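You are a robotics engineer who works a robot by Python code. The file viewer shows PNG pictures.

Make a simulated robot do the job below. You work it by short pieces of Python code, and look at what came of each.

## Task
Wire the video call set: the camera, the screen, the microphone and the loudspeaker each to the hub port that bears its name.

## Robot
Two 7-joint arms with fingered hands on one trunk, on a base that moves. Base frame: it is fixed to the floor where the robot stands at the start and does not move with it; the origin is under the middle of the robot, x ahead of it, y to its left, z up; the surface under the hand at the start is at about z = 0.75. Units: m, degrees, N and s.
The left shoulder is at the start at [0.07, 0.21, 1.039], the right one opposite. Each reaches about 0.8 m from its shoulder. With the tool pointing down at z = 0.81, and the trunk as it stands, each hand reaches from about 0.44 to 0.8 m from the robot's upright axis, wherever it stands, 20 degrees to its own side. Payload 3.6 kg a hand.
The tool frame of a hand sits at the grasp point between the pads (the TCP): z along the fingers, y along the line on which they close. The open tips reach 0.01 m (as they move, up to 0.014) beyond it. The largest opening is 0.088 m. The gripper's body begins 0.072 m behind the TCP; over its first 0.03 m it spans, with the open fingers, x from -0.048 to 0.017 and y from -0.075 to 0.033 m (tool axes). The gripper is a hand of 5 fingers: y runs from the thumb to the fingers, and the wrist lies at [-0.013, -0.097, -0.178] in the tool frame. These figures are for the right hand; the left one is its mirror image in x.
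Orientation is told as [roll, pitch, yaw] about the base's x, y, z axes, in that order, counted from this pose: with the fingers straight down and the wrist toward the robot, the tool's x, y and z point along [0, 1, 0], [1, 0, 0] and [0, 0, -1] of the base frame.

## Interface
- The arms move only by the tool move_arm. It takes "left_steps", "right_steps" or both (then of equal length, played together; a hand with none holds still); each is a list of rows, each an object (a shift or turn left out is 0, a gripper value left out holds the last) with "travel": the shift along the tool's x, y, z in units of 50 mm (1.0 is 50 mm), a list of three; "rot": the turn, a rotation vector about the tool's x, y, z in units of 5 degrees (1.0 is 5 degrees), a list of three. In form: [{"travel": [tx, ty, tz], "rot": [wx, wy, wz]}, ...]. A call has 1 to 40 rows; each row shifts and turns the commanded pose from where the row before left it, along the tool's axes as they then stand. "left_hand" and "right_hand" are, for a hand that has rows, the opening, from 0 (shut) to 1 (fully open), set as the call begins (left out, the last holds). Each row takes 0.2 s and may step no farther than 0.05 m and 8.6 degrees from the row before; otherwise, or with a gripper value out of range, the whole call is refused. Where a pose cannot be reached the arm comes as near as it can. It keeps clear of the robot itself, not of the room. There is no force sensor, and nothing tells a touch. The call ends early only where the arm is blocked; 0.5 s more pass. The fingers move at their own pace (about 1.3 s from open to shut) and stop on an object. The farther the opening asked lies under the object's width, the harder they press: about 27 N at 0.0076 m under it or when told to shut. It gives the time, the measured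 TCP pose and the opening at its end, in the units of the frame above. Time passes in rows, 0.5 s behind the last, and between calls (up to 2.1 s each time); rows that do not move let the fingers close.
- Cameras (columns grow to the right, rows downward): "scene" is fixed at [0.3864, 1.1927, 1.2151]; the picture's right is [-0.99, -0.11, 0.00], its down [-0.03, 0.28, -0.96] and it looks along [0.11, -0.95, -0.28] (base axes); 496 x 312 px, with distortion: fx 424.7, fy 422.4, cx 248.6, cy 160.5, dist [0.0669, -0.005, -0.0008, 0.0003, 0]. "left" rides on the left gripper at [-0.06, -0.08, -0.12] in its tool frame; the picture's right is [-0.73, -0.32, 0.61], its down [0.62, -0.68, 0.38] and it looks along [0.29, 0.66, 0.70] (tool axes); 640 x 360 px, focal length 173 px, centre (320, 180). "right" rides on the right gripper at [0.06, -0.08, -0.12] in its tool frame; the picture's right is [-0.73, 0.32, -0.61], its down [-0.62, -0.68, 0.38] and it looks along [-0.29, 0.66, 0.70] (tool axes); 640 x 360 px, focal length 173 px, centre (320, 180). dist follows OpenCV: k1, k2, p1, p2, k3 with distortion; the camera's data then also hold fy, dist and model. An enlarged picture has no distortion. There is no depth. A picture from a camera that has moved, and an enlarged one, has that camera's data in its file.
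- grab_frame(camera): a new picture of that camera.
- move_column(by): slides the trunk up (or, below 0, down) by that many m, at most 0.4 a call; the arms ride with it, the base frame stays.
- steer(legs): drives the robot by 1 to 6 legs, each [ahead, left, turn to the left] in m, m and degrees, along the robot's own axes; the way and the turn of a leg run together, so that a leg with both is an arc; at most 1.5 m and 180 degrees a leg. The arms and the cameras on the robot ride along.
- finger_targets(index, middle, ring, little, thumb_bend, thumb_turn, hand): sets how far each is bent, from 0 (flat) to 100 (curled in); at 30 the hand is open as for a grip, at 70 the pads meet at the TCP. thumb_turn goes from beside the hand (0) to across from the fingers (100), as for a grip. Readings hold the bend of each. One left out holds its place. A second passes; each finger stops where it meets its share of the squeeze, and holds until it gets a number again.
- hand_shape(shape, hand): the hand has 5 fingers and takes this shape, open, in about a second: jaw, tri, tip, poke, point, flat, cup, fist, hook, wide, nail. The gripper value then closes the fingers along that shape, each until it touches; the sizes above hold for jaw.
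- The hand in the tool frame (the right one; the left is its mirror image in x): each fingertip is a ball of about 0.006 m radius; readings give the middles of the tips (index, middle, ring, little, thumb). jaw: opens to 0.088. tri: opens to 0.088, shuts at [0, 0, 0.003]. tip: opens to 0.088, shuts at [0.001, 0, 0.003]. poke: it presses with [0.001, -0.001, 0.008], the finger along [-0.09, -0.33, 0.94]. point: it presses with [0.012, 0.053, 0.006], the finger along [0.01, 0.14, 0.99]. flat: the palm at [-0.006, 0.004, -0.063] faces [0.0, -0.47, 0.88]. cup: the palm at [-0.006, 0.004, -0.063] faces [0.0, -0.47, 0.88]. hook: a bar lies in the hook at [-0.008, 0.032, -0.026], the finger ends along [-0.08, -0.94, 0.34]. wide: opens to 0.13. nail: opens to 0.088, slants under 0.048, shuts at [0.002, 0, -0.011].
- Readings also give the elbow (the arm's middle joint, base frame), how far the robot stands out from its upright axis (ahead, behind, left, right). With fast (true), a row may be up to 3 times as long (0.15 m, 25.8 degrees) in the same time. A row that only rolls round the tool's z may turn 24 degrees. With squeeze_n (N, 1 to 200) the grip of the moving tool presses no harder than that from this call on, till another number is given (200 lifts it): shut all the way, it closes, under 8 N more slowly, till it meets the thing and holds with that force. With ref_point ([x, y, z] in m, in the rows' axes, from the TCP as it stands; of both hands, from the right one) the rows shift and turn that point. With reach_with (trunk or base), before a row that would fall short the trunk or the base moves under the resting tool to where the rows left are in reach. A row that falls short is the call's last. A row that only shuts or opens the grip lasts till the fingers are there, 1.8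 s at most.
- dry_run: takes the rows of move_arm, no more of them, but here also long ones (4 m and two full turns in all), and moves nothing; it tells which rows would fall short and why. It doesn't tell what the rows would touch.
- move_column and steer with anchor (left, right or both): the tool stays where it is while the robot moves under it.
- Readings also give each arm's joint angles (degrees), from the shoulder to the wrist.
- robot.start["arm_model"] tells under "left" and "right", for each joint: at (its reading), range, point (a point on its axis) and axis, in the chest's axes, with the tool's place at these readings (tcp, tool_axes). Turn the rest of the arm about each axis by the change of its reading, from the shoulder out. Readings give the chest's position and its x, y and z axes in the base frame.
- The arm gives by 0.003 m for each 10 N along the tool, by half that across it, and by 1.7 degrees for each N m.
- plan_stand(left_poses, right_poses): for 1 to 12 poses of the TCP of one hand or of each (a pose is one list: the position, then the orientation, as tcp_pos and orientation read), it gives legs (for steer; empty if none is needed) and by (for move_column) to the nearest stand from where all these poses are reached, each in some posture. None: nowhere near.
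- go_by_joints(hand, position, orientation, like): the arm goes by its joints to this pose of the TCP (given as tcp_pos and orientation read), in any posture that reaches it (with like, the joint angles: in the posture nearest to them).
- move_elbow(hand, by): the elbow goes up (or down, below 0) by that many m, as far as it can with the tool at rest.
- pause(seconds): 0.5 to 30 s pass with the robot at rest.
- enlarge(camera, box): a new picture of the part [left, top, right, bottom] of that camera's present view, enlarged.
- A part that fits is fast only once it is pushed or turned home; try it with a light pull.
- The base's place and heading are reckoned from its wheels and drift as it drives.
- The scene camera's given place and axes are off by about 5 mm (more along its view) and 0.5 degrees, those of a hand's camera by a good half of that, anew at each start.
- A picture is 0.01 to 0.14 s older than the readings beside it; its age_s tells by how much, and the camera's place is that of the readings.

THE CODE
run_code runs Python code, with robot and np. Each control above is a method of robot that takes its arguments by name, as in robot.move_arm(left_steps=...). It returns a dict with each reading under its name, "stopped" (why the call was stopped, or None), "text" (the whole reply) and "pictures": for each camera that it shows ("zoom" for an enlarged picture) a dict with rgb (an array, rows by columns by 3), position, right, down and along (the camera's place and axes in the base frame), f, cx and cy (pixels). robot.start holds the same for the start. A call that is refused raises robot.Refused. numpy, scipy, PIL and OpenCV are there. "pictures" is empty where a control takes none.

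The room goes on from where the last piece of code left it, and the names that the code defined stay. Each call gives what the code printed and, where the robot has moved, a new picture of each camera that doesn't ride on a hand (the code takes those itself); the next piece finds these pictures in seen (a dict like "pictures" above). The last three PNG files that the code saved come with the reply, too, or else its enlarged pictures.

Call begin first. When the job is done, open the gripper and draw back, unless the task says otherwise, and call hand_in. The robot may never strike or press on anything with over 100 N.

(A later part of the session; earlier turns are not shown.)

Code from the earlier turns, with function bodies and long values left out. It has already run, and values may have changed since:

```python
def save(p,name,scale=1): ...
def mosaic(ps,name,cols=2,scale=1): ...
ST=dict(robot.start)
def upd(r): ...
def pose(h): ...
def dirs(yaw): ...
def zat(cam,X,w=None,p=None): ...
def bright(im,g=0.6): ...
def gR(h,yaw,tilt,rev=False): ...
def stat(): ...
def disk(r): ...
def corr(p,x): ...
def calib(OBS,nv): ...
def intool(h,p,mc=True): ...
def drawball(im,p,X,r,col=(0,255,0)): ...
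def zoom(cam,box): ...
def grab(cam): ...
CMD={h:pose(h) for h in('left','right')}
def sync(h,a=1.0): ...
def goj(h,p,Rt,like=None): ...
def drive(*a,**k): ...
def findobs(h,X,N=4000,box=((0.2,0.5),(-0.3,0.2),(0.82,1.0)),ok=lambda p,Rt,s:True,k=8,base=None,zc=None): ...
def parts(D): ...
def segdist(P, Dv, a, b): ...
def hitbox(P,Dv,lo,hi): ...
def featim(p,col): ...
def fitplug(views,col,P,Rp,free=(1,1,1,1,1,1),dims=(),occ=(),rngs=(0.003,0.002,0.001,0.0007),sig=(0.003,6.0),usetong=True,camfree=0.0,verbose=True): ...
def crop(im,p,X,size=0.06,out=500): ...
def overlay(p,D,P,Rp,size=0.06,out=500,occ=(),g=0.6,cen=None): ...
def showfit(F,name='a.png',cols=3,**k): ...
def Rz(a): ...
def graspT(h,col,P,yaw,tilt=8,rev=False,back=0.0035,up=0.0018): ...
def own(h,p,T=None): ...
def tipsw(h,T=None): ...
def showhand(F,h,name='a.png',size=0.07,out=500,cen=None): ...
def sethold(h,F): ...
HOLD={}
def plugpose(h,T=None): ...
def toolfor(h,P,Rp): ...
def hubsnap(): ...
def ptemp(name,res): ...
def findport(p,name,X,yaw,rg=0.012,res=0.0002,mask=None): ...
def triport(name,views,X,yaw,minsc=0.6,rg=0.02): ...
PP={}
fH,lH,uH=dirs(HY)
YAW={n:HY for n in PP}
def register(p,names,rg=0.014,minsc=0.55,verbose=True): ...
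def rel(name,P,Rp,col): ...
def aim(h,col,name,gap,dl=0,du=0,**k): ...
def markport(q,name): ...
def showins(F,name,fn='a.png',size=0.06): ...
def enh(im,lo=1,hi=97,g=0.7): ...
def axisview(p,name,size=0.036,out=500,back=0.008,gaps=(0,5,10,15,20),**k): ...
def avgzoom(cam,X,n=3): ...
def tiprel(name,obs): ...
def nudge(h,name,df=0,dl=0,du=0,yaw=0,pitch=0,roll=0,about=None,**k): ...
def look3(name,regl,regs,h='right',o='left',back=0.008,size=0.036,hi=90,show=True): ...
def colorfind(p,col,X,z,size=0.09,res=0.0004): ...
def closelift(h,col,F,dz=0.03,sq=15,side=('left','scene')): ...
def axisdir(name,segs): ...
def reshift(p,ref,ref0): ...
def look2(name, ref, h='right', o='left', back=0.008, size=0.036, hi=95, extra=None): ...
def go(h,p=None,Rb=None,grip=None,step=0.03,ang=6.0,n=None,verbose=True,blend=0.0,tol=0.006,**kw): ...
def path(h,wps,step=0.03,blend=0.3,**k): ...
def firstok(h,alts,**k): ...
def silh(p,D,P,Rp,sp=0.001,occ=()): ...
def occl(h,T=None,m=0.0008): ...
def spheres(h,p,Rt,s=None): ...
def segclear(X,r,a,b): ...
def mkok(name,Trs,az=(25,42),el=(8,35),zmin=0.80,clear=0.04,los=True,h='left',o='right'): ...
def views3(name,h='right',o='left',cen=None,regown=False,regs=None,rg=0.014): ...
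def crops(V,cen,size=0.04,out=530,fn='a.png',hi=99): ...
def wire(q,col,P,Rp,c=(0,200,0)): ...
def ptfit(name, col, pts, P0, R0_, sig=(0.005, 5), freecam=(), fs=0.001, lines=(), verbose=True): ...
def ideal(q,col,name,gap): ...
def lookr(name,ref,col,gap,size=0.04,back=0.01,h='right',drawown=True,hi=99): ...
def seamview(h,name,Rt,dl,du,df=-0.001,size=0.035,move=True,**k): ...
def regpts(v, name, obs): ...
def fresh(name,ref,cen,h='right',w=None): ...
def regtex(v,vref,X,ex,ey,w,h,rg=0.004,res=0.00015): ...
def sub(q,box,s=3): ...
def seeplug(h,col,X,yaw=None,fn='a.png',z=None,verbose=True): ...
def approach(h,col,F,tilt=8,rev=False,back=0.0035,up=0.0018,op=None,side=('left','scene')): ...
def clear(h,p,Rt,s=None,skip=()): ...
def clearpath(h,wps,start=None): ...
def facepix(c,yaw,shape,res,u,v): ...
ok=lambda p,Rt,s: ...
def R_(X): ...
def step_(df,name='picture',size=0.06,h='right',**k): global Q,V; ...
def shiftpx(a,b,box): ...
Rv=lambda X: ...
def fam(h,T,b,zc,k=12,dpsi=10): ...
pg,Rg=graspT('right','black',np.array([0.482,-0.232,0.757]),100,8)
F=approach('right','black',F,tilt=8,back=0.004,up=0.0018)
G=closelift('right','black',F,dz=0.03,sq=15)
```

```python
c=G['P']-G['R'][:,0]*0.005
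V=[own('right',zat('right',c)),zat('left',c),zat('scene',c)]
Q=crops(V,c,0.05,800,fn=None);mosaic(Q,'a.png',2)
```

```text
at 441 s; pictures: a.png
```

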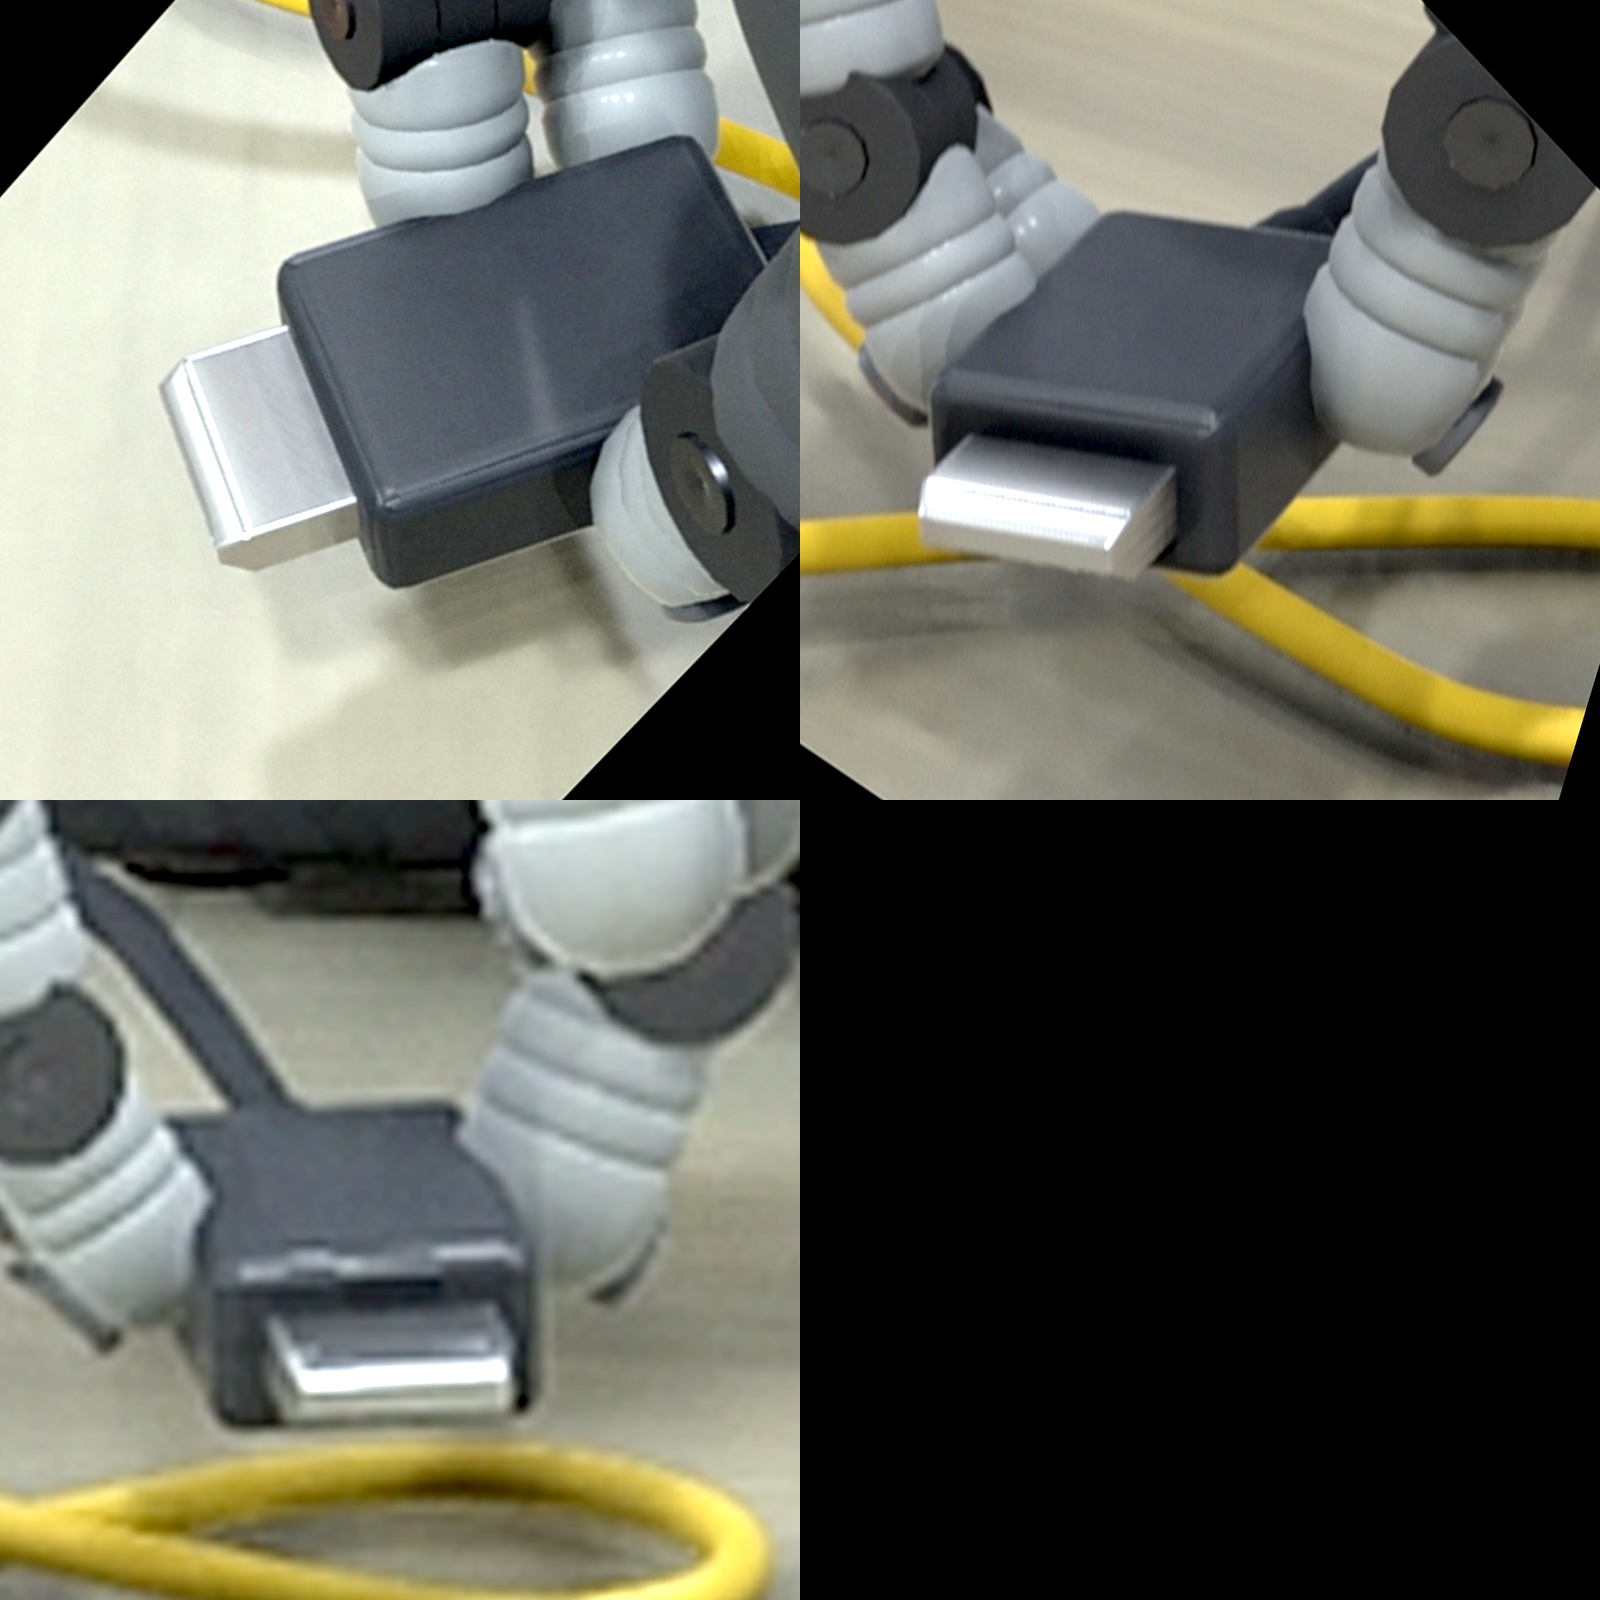

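```python
qo,ql,qs=Q;S_=7.15
pts=[(qo,355,497,(0,7,2.25)),(qo,358,537,(0,7,-2.25)),(qo,287,327,(0,-7,2.25)),(qo,252,530,(S_,7,2.25)),(qo,252,570,(S_,7,-2.25)),(qo,185,360,(S_,-7,2.25)),
(ql,374,468,(0,7,2.25)),(ql,373,537,(0,7,-2.25)),(ql,168,435,(0,-7,2.25)),(ql,335,580,(S_,7,-2.25))]
lines=[(qo,(300,255),(670,137),0),(qo,(410,585),(590,526),0),(ql,(150,370),(412,413),1),(ql,(437,570),(535,450),0),(qs,(230,628),(525,612),1)]
PP['tmp']=G['P'].copy();YAW['tmp']=101.7
P,Rp=ptfit('tmp','black',pts,G['P'],Rz(102),freecam=(ql,),fs=0.004,lines=lines)
sethold('right',dict(P=P,R=Rp));print(HOLD['right'])
```

```text
res mm [0.2  0.28 0.12 0.36 0.24 0.17 0.08 0.23 0.05 0.26] lines [-0.5  1.2 -0.2 -1.7 -0.3] sd rpy [0.4 1.1 0.6] cam [-3.  -0.9 -2.1]
tmp tip(f,l,u) mm [ 8.08 -3.59 -7.79] face [-0.91 -3.99 -7.48] ypr [2.5 2.  0.1]
hold [ 0.0173 -0.0012  0.0148]
(array([ 0.0173, -0.0012,  0.0148]), array([[ 0.9839, -0.0427,  0.1736],
       [-0.0435, -0.9991,  0.0007],
       [ 0.1734, -0.0083, -0.9848]]))
at 441 s; pictures: none, as the robot has not moved
```

```python
HOLD['right']=(np.array([0.019,-0.0043,0.0088]),HOLD['right'][1])
ph,Rh=toolfor('right',PP['hSCR']-fH*0.04,Rz(-16.3));p0=CMD['right'][0]
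w=[(p0+[0,0,0.05],CMD['right'][1]),([0.55,-0.29,0.86],gR('right',50,8)),([0.59,-0.35,0.86],gR('right',10,8)),(ph+[0,0,0.05],Rh)]
clearpath('right',w);path('right',w,step=0.02);upd(robot.pause(seconds=0.5));stat()
pl=grab('left');pr=grab('right')
mosaic([dict(rgb=bright(pl['rgb'])),dict(rgb=bright(pr['rgb']))],'b.png',2)
z=zoom('scene',[190,115,310,190]);save(dict(rgb=bright(z['rgb'])),'c.png',2)
```

```text
[ 0.487 -0.251  0.842] {}
[ 0.55 -0.29  0.86] {}
[ 0.59 -0.35  0.86] {}
[ 0.604 -0.408  0.837] {'spk': (38, 12), 'hub': (53, 0)}
right at [ 0.4873 -0.2495  0.8403] err [ 0.3  1.5 -1.5] [0.1 0.  0.3] w 0.0129 q [  64  134 -121  110   -5   11   97] stop None
right at [ 0.5499 -0.2899  0.8614] err [-0.1  0.1  1.4] [0.1 0.2 0.4] w 0.0122 q [  50  126 -106  115   20  -27  125] stop None
right at [ 0.5913 -0.3503  0.8604] err [ 1.3 -0.3  0.4] [ 0.1  0.2 -0.2] w 0.0122 q [ 46 115 -96  99  53 -49 132] stop None
right at [ 0.6028 -0.4067  0.8371] err [-0.8  1.6  0.2] [ 0. -0. -0.] w 0.0122 q [ 47 104 -97  76  71 -58 138] stop None
left [0.4309, 0.0602, 0.8891] [-0.1, -40.1, -12.9] q [42.6, -9.7, -106.0, 104.6, -30.8, -72.7, 78.8] elb [0.193, 0.4015, 0.9504] w 0.0246
right [0.6032, -0.4066, 0.837] [10.0, 0.0, -108.9] q [47.1, 103.9, -97.4, 76.4, 70.5, -57.9, 137.9] elb [0.3724, -0.2571, 1.2017] w 0.0122
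base [0.053, 0.1446, 34.9] chest [0.0541, 0.1444, 1.1743] t 448.8
at 449 s; pictures: scene, b.png, c.png
```

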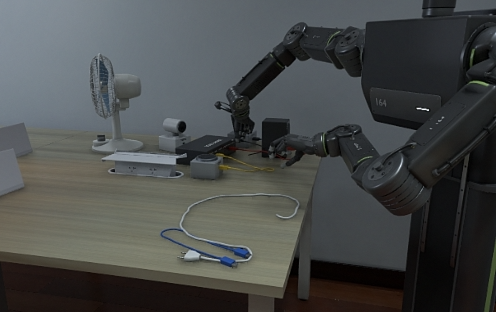

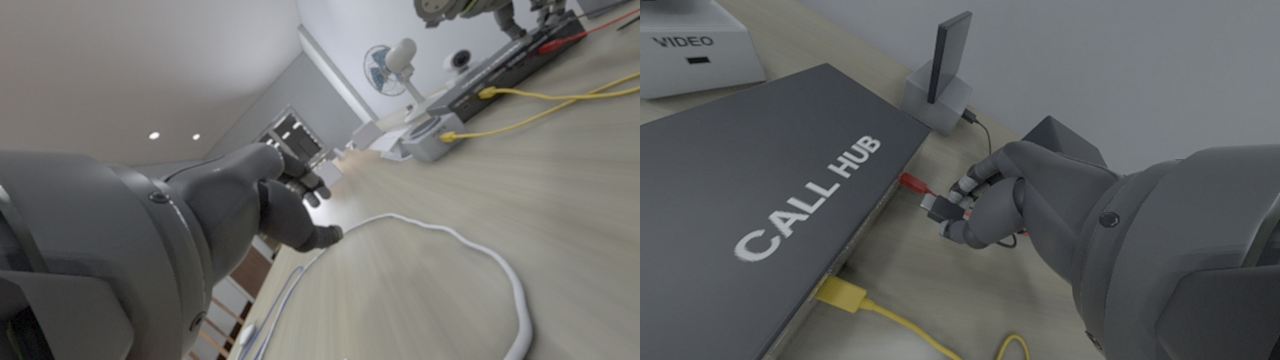

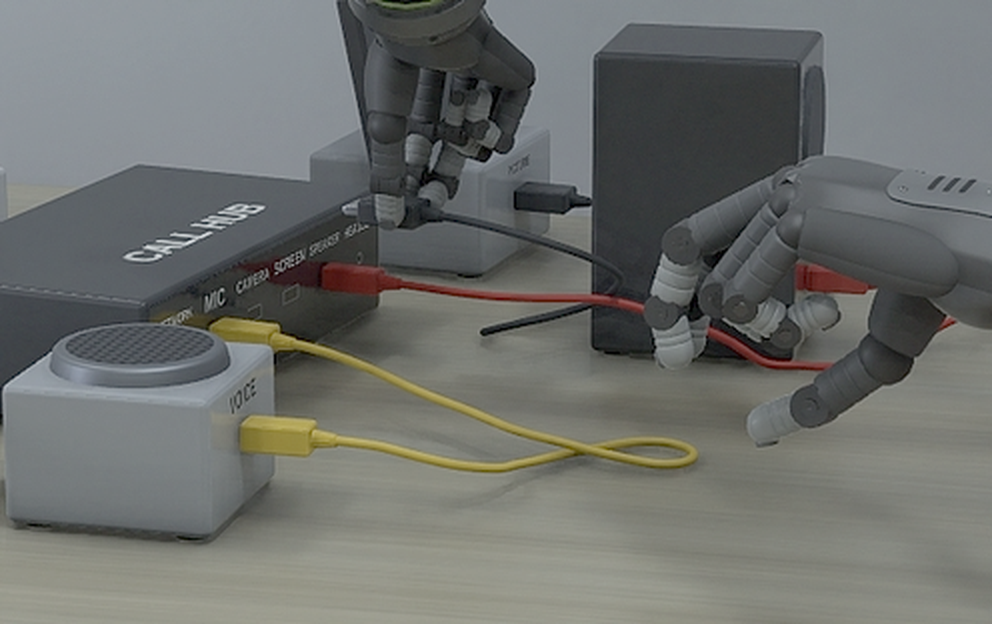

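```python
cen=PP['hSCR']-fH*0.01+lH*0.01
V=[own('right',zat('right',cen)),zat('left',cen),zat('scene',cen)]
for n in('hSCR','hCAM'):
    print(n,PP[n],[ (np.round(findport(v,n,PP[n],YAW[n],0.012)[2],4),round(findport(v,n,PP[n],YAW[n],0.012)[1],2)) for v in V])
Q=crops(V,cen,0.11,530,fn=None,hi=95);mosaic([markport(markport(q,'hSCR'),'hCAM') for q in Q],'a.png',3)
```

```text
hSCR [ 0.6626 -0.422   0.7815] [(array([ 0.662 , -0.4239,  0.7803]), 0.68), (array([ 0.6646, -0.415 ,  0.7829]), 0.85), (array([ 0.6622, -0.4233,  0.7794]), 0.78)]
hCAM [ 0.6737 -0.3841  0.7815] [(array([ 0.673 , -0.3864,  0.7782]), 0.46), (array([ 0.6754, -0.3783,  0.783 ]), 0.92), (array([ 0.6734, -0.3849,  0.7861]), 0.42)]
at 449 s; pictures: a.png
```

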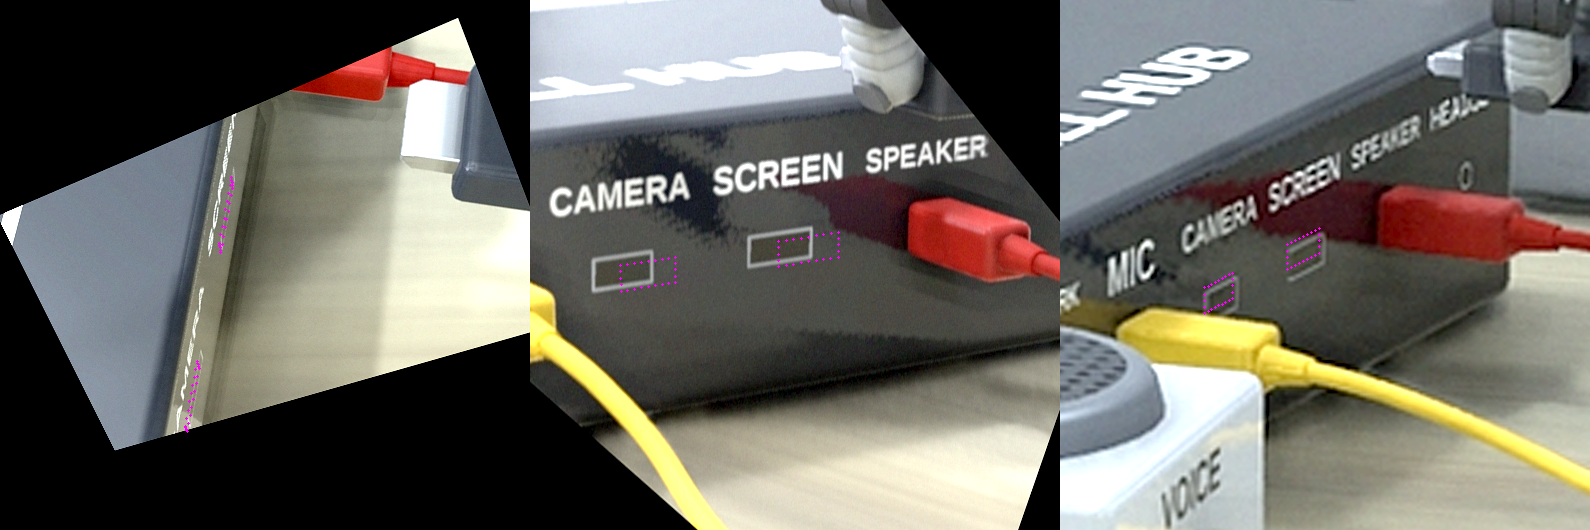

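```python
REF=[register(V[1],['hSCR','hCAM']),register(V[2],['hSCR'])]
aim('right','black','hSCR',0.028,du=0.012,step=0.012)
aim('right','black','hSCR',0.018,step=0.006)
upd(robot.pause(seconds=0.5))
cen=PP['hSCR']-fH*0.016
V=fresh('hSCR',REF,cen)
Q=crops(V,cen,0.055,800,fn=None,hi=97);mosaic([markport(q,'hSCR') for q in Q],'a.png',2)
```

```text
left shift [-4.3 -3.7 -0.5] spread [0.6  0.61 0.2 ] [0.88, 0.94]
scene shift [ 0.7 -0.3  1.6] spread [0. 0. 0.] [0.77]
right at [ 0.6071 -0.4109  0.7996] err [ 0.6 -1.8  0.7] [ 0.1 -0.  -0.1] w 0.0122 q [  45   98 -101   70   73  -53  139] stop None
right at [ 0.6179 -0.414   0.7867] err [ 1.8 -2.1 -0.2] [ 0.  -0.  -0.1] w 0.0122 q [  45   94 -102   65   75  -51  137] stop None
at 452 s; pictures: scene, a.png
```

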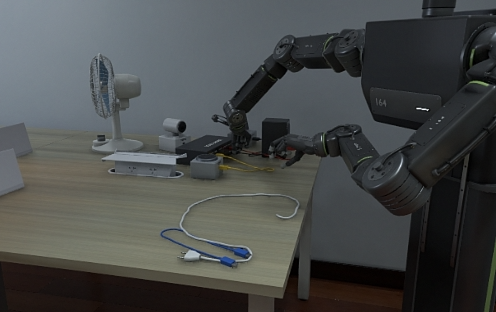

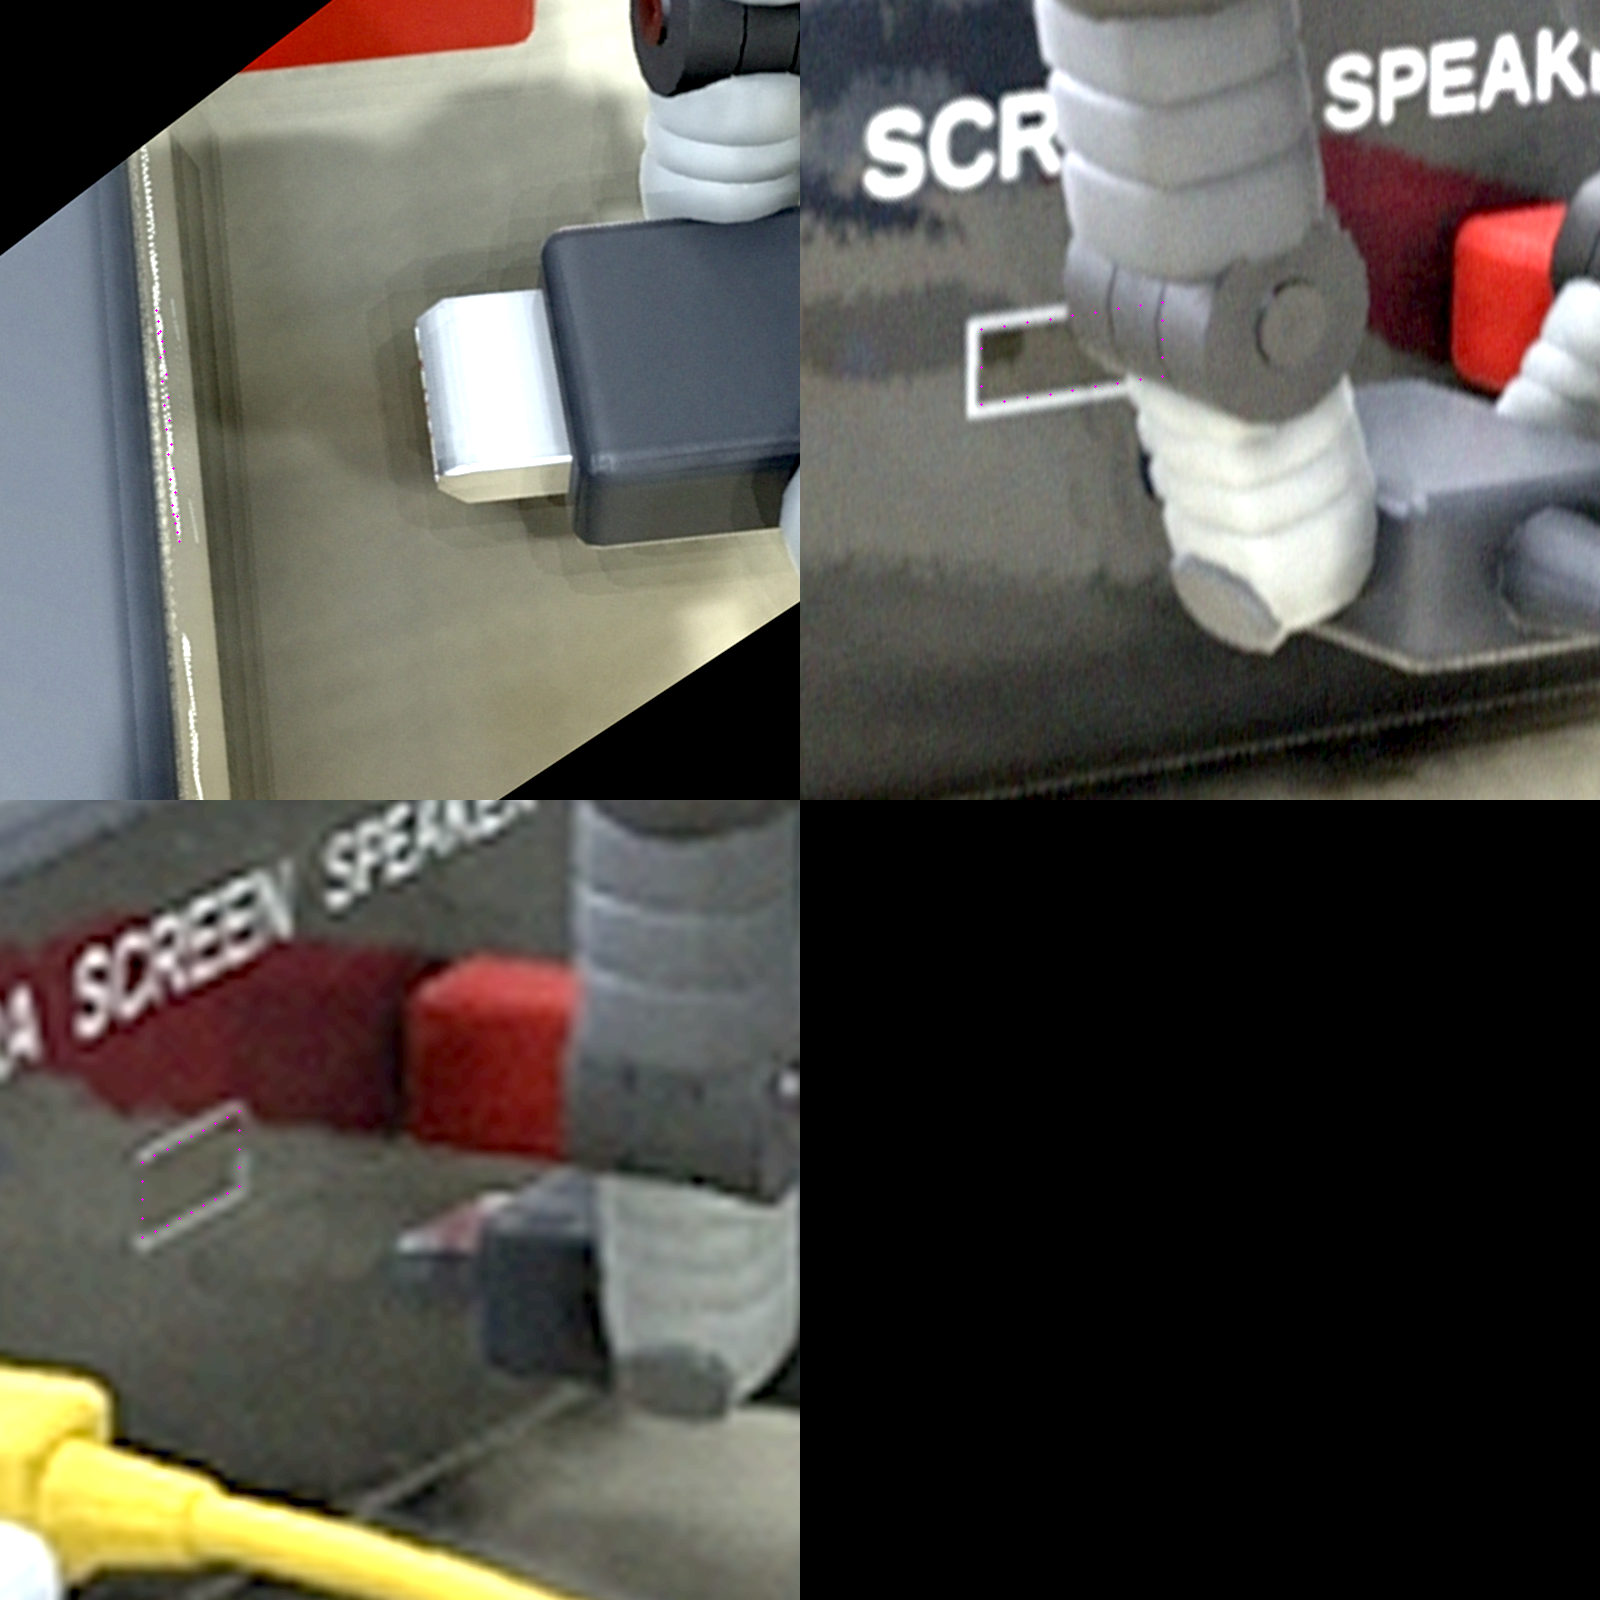

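```python
qo,ql,qs=Q
regpts(V[0],'hSCR',[(qo,185,421,(0,0))])
pts=[(qo,571,456,(0,7,2.25)),(qo,571,492,(0,7,-2.25)),(qo,542,290,(0,-7,2.25)),(qo,468,467,(S_,7,2.25)),(qo,469,502,(S_,7,-2.25)),(qo,440,299,(S_,-7,2.25)),
(qs,478,435,(-0.3,9.7,5.5),0.4),(qs,482,565,(-0.3,9.7,-5.7),0.4),(qs,422,452,(S_,7,2.25),0.4),(ql,620,668,(-28.7,9.7,-5.7),0.6),(ql,615,505,(-28.6,9.6,5.6),0.5)]
lines=[(qo,(565,227),(800,209),0),(qo,(600,545),(780,527),0),(qo,(544,290),(571,456),1),(ql,(630,668),(790,635),1)]
P,Rp=ptfit('hSCR','black',pts,*plugpose('right'),lines=lines)
mosaic([markport(wire(q,'black',P,Rp),'hSCR') for q in Q],'a.png',2)
```

```text
shift [ 1.19 -0.21 -0.02] [0. 0. 0.]
res mm [0.31 0.24 0.23 0.26 0.21 0.37 0.46 0.33 0.57 0.22 0.17] lines [ 2.  -0.1  0.6 -1. ] sd rpy [0.6 0.6 0.4] cam []
hSCR tip(f,l,u) mm [-17.11  -1.71  -3.7 ] face [-26.1   -1.51  -3.53] ypr [-1.3  1.  -0.8]
at 452 s; pictures: a.png
```

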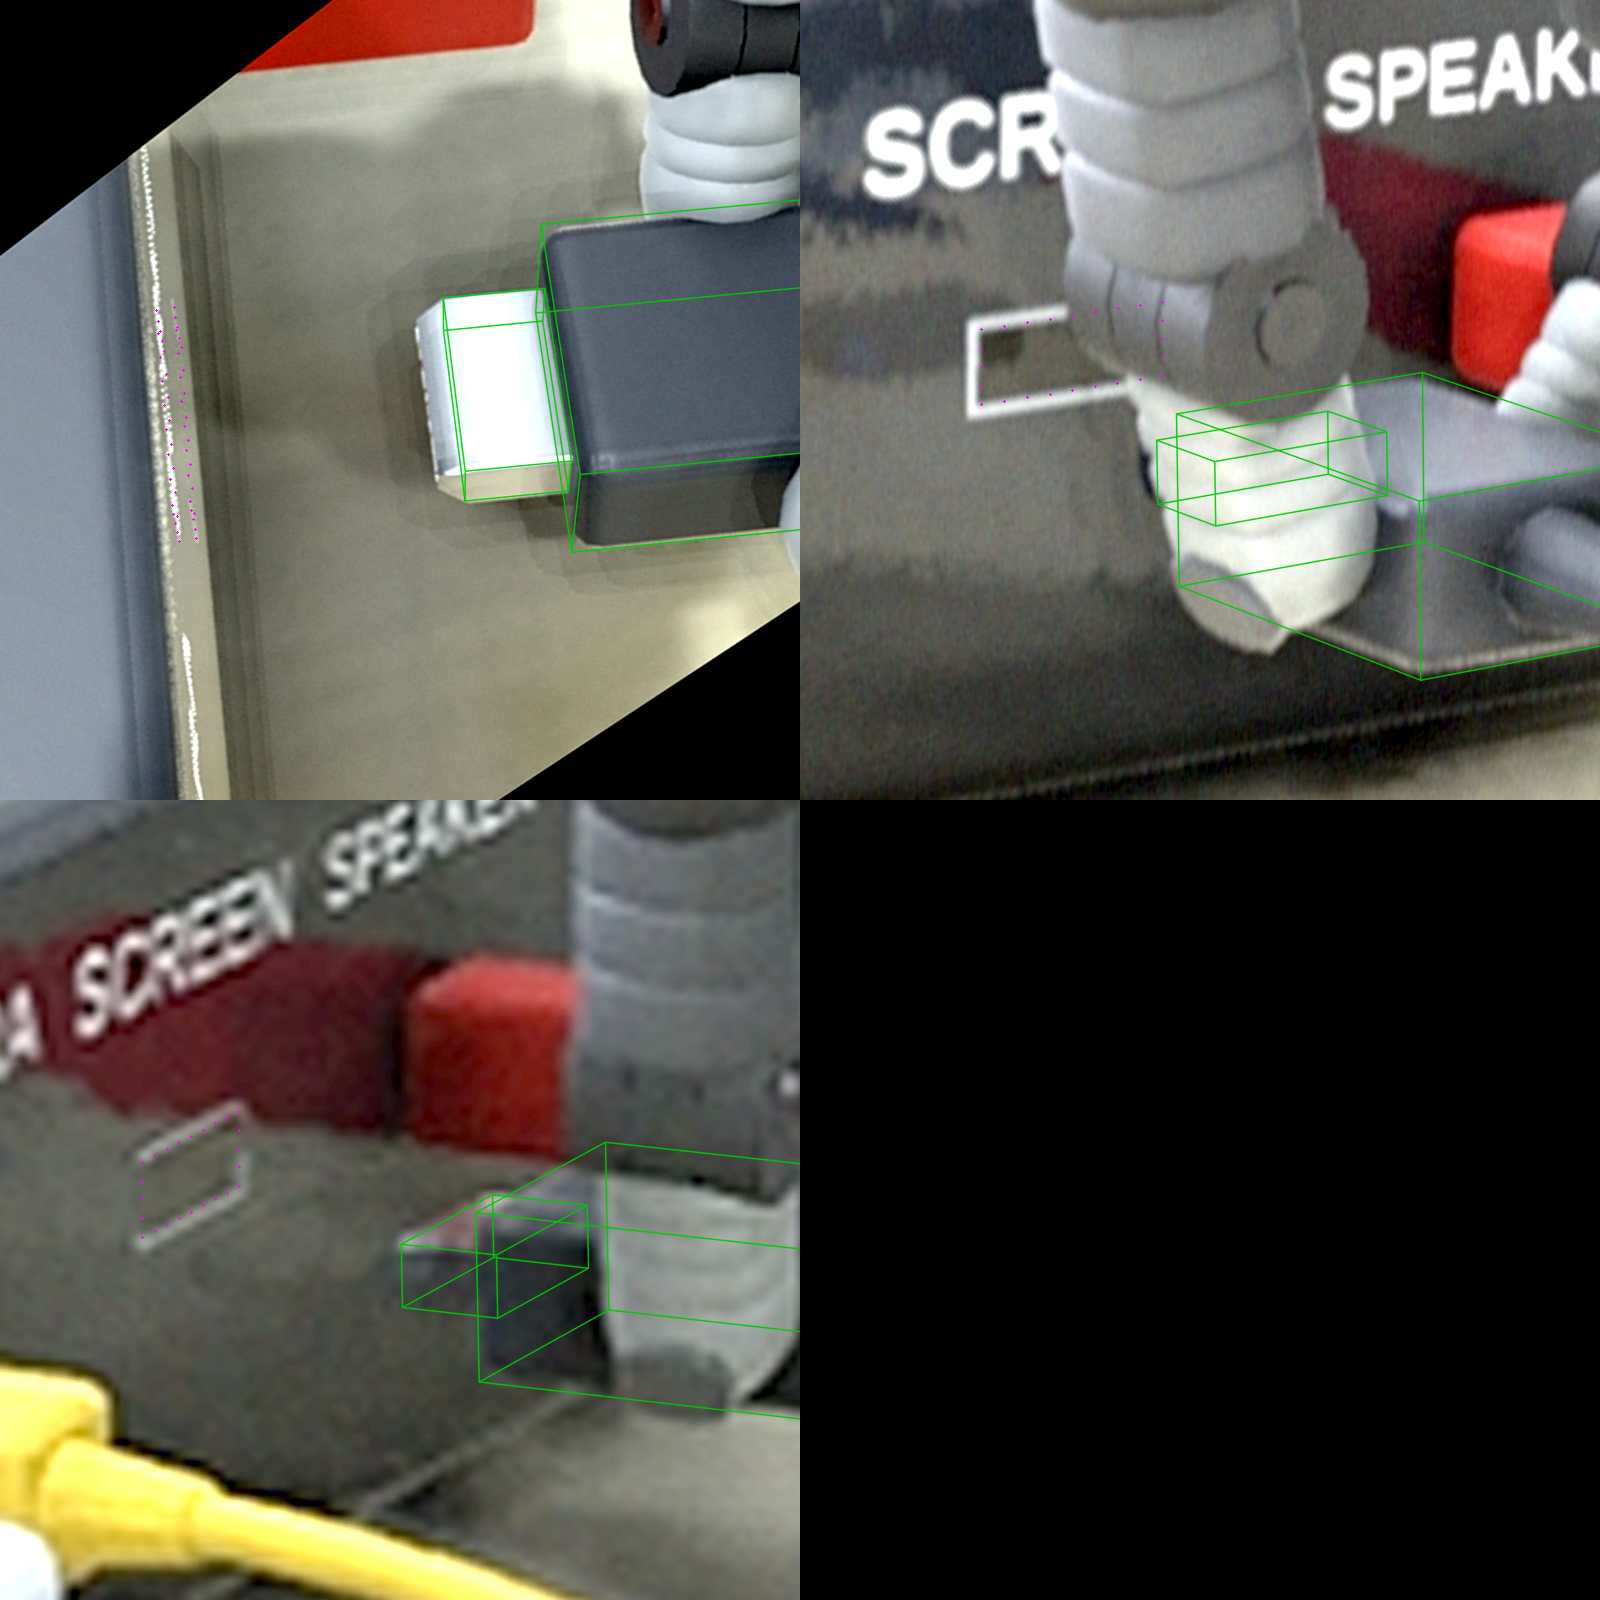

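```python
tip=P+Rp@[0.009,0,0]
nudge('right','hSCR',df=12.8,dl=1.7,du=3.7,yaw=1.0,pitch=-0.8,roll=0.6,about=tip,step=0.004)
upd(robot.pause(seconds=0.5))
cen=PP['hSCR']-fH*0.008
V=fresh('hSCR',REF,cen)
Q=crops(V,cen,0.045,800,fn=None,hi=97);mosaic([Q[0],Q[1],Q[2],ideal(Q[2],'black','hSCR',0.004)],'a.png',2)
```

```text
right at [ 0.6297 -0.4147  0.7901] err [ 1.1 -0.2 -0. ] [-0.2 -0.2 -0.1] w 0.0122 q [  45   93 -102   62   76  -50  135] stop None
at 453 s; pictures: scene, a.png
```

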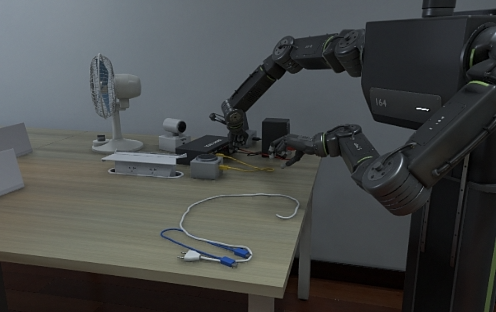

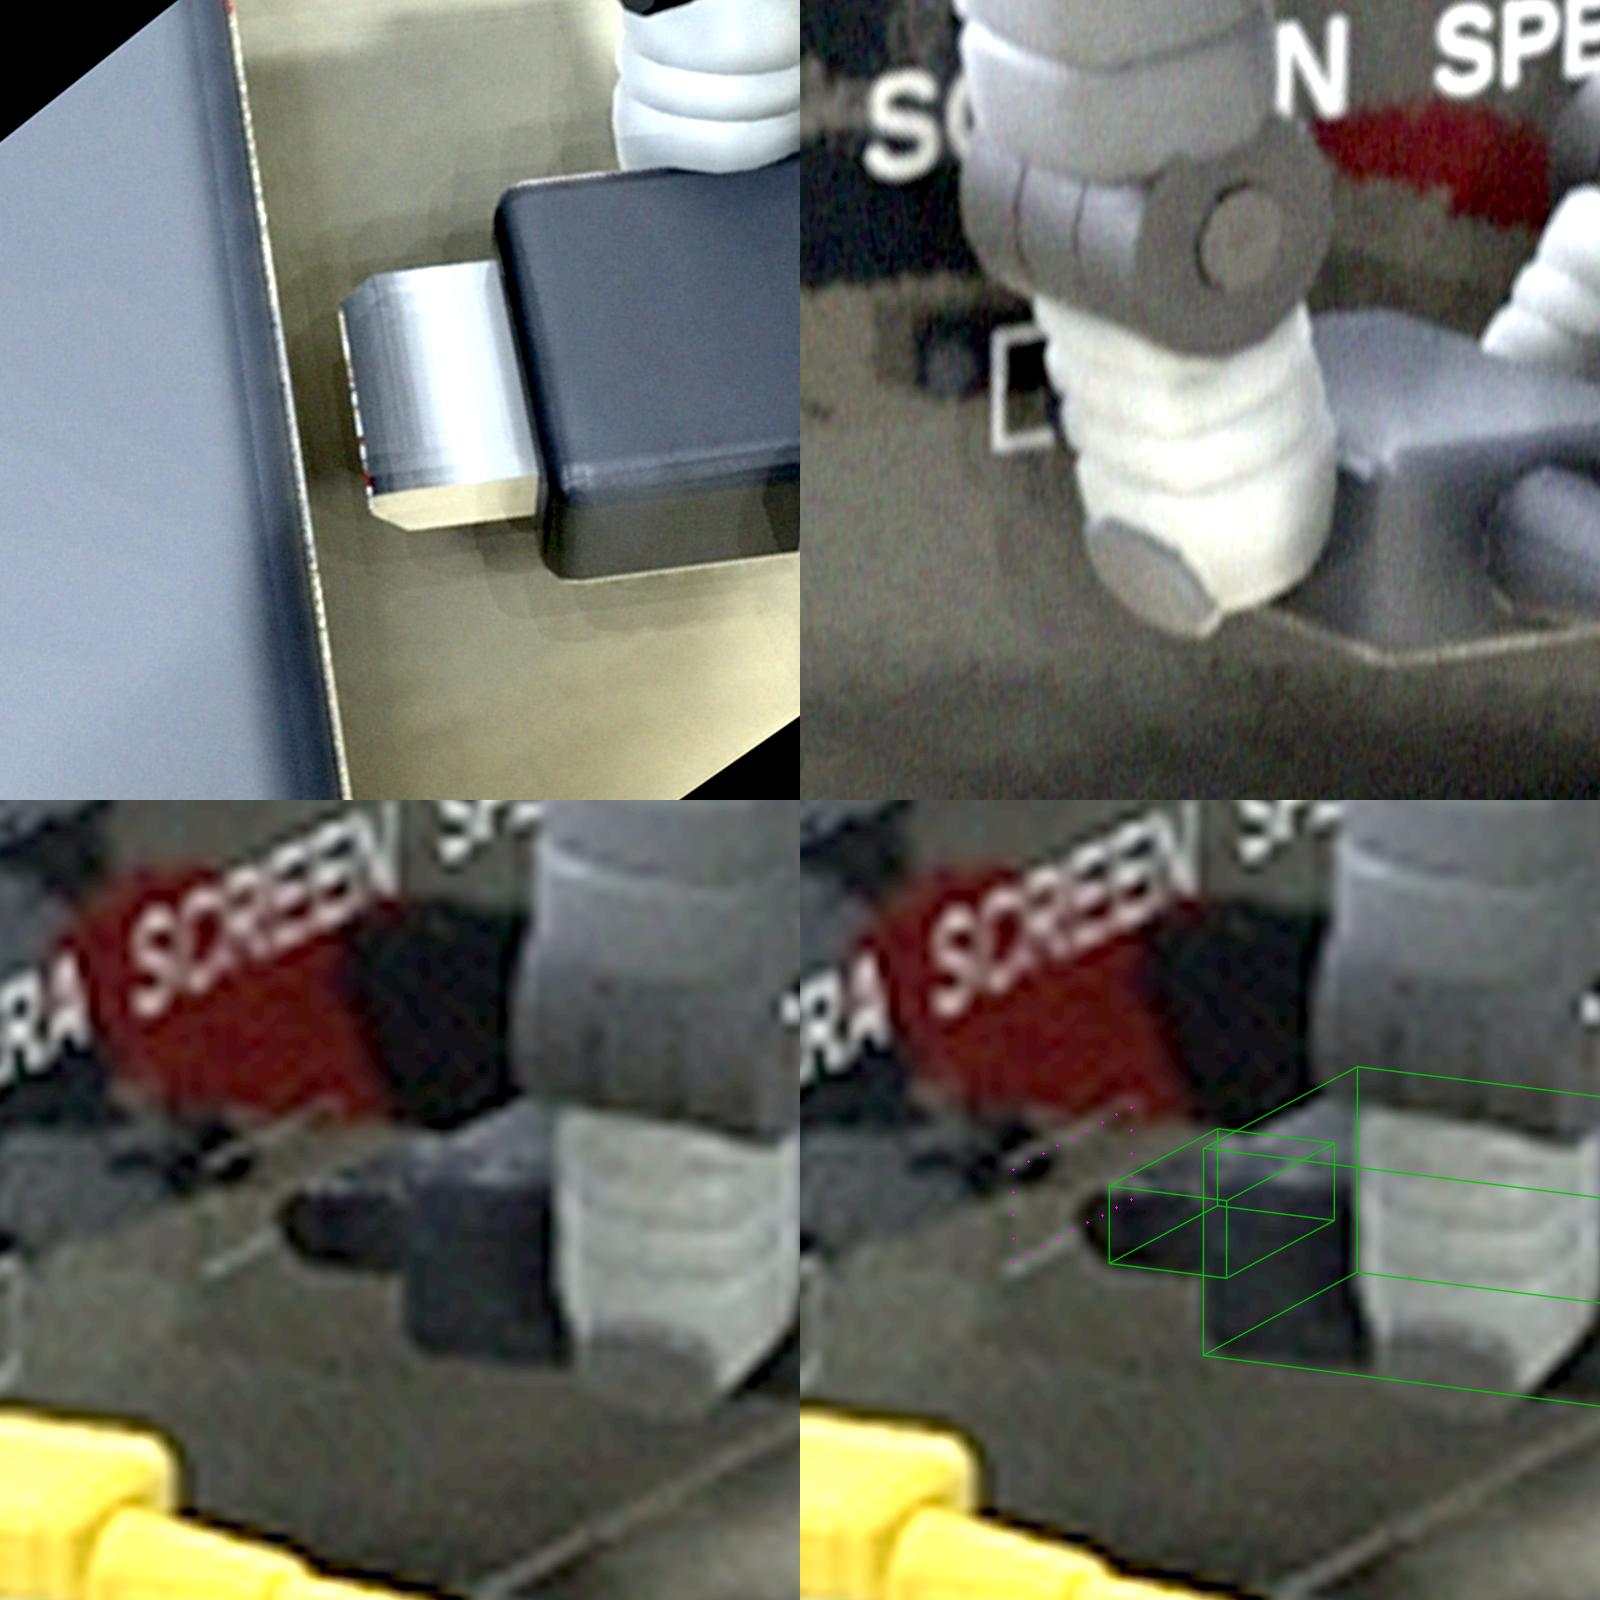

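```python
qo,ql,qs=Q
regpts(V[1],'hSCR',[(ql,207,343,(7.6,2.7)),(ql,207,437,(7.6,-2.7))])
pts=[(qo,536,474,(0,7,2.25)),(qo,536,515,(0,7,-2.25)),(qo,497,261,(0,-7,2.25)),(qo,410,488,(S_,7,2.25)),(qo,408,530,(S_,7,-2.25)),(qo,372,274,(S_,-7,2.25)),
(qs,408,380,(-0.3,9.7,5.2),0.3),(qs,412,548,(-0.3,9.7,-5.5),0.4),(qs,315,468,(S_,7,-2.25),0.5),(ql,590,662,(-28.7,9.7,-5.5),0.6),(ql,585,465,(-28.6,9.6,5.3),0.5)]
lines=[(qo,(520,185),(670,169),0),(qo,(570,579),(795,551),0),(ql,(600,660),(790,628),1)]
P,Rp=ptfit('hSCR','black',pts,P+fH*0.0128+lH*0.0017+[0,0,0.0037],Rz(-16.3),lines=lines,freecam=(qo,),fs=0.0012)
mosaic([ideal(q,'black','hSCR',0.004) for q in Q[:2]],'a.png',2)
```

```text
shift [-0.09 -0.11  0.1 ] [0.02 0.01 0.07]
res mm [0.11 0.14 0.1  0.22 0.08 0.09 0.25 0.07 0.02 0.11 0.14] lines [ 0.6  0.  -0.1] sd rpy [0.6 0.7 0.5] cam [ 1.1  0.4 -0.3]
hSCR tip(f,l,u) mm [-4.61  0.77 -0.07] face [-13.61   0.8   -0.09] ypr [-0.2 -0.1  0.2]
at 453 s; pictures: a.png
```

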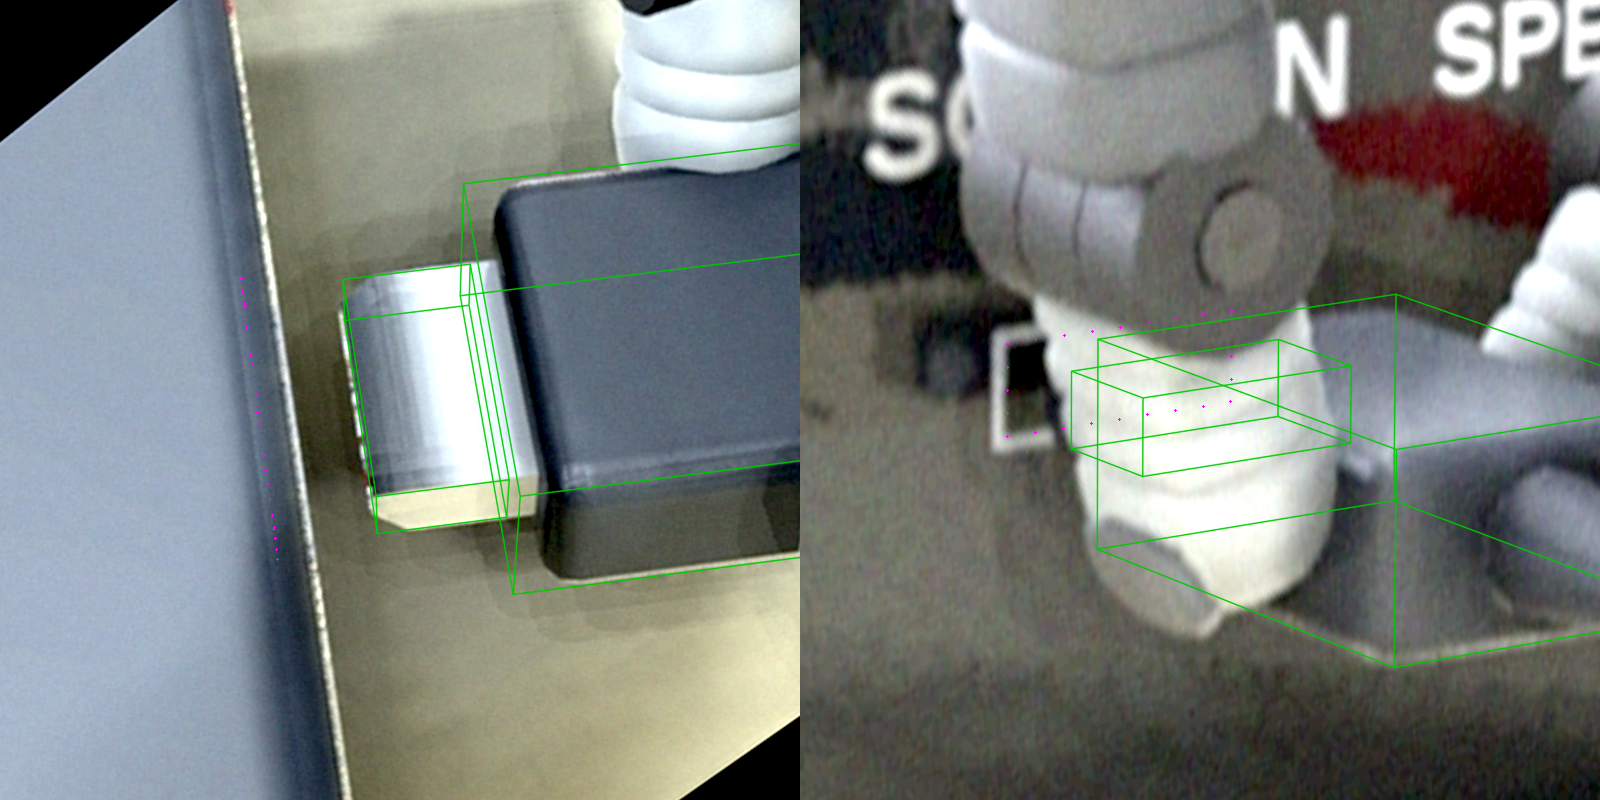

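```python
def step_(df,name='picture',size=0.06,h='right',views=(0,1,2),back=0.008,gap=None,col=None,**k):
    global V,Q
    f,l,u=dirs(YAW[name]);rr=lambda X:np.round(Rz(YAW[name]).T@(X-PP[name])*1000,1)
    nudge(h,name,df=df,n=max(2,int(abs(df)/1.3)),tol=0.02,**k)
    upd(robot.pause(seconds=0.5));print('meas',rr(pose(h)[0]),'cmd',rr(CMD[h][0]),'w',ST[h+'_gripper_width'])
    V=fresh(name,REF,PP[name]-f*back,h)
    Q=crops([V[i] for i in views],PP[name]-f*back,size,530 if len(views)>2 else 800,fn=None,hi=97)
    mosaic([ideal(q,col,name,gap) if (gap is not None and i) else q for i,q in zip(views,Q)],'a.png',len(views))
step_(8.5,'hSCR',size=0.045,dl=-0.5,gap=-0.004,col='black')
```

```text
right at [ 0.636  -0.4188  0.7897] err [-0.6 -1.5 -0.4] [-0.2 -0.2 -0.1] w 0.0122 q [  45   92 -102   58   78  -50  133] stop None
meas [-26.3  -4.5   8.2] cmd [-26.2  -2.8   8.6] w 0.0122
at 456 s; pictures: scene, a.png
```

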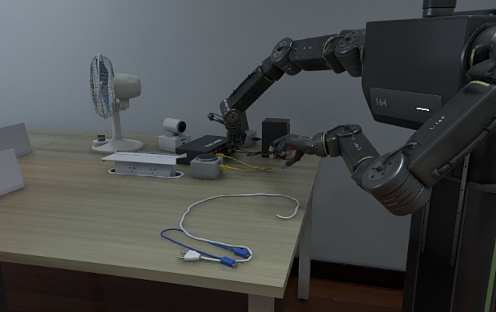

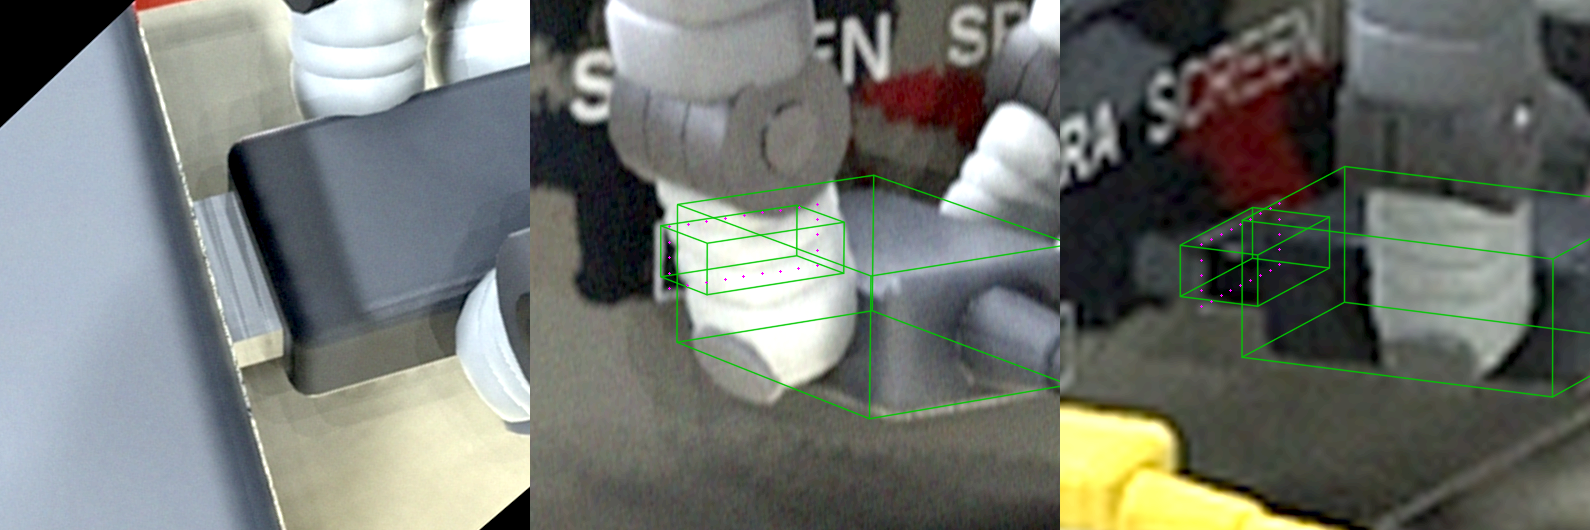

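```python
step_(6,'hSCR',size=0.045,gap=-0.009,col='black')
```

```text
right at [ 0.6418 -0.4217  0.7903] err [-0.6 -2.7  0.2] [-0.2 -0.1 -0.1] w 0.0123 q [  45   90 -102   56   79  -50  131] stop None
meas [-19.9  -5.4   8.7] cmd [-20.2  -2.8   8.6] w 0.0123
at 458 s; pictures: scene, a.png
```

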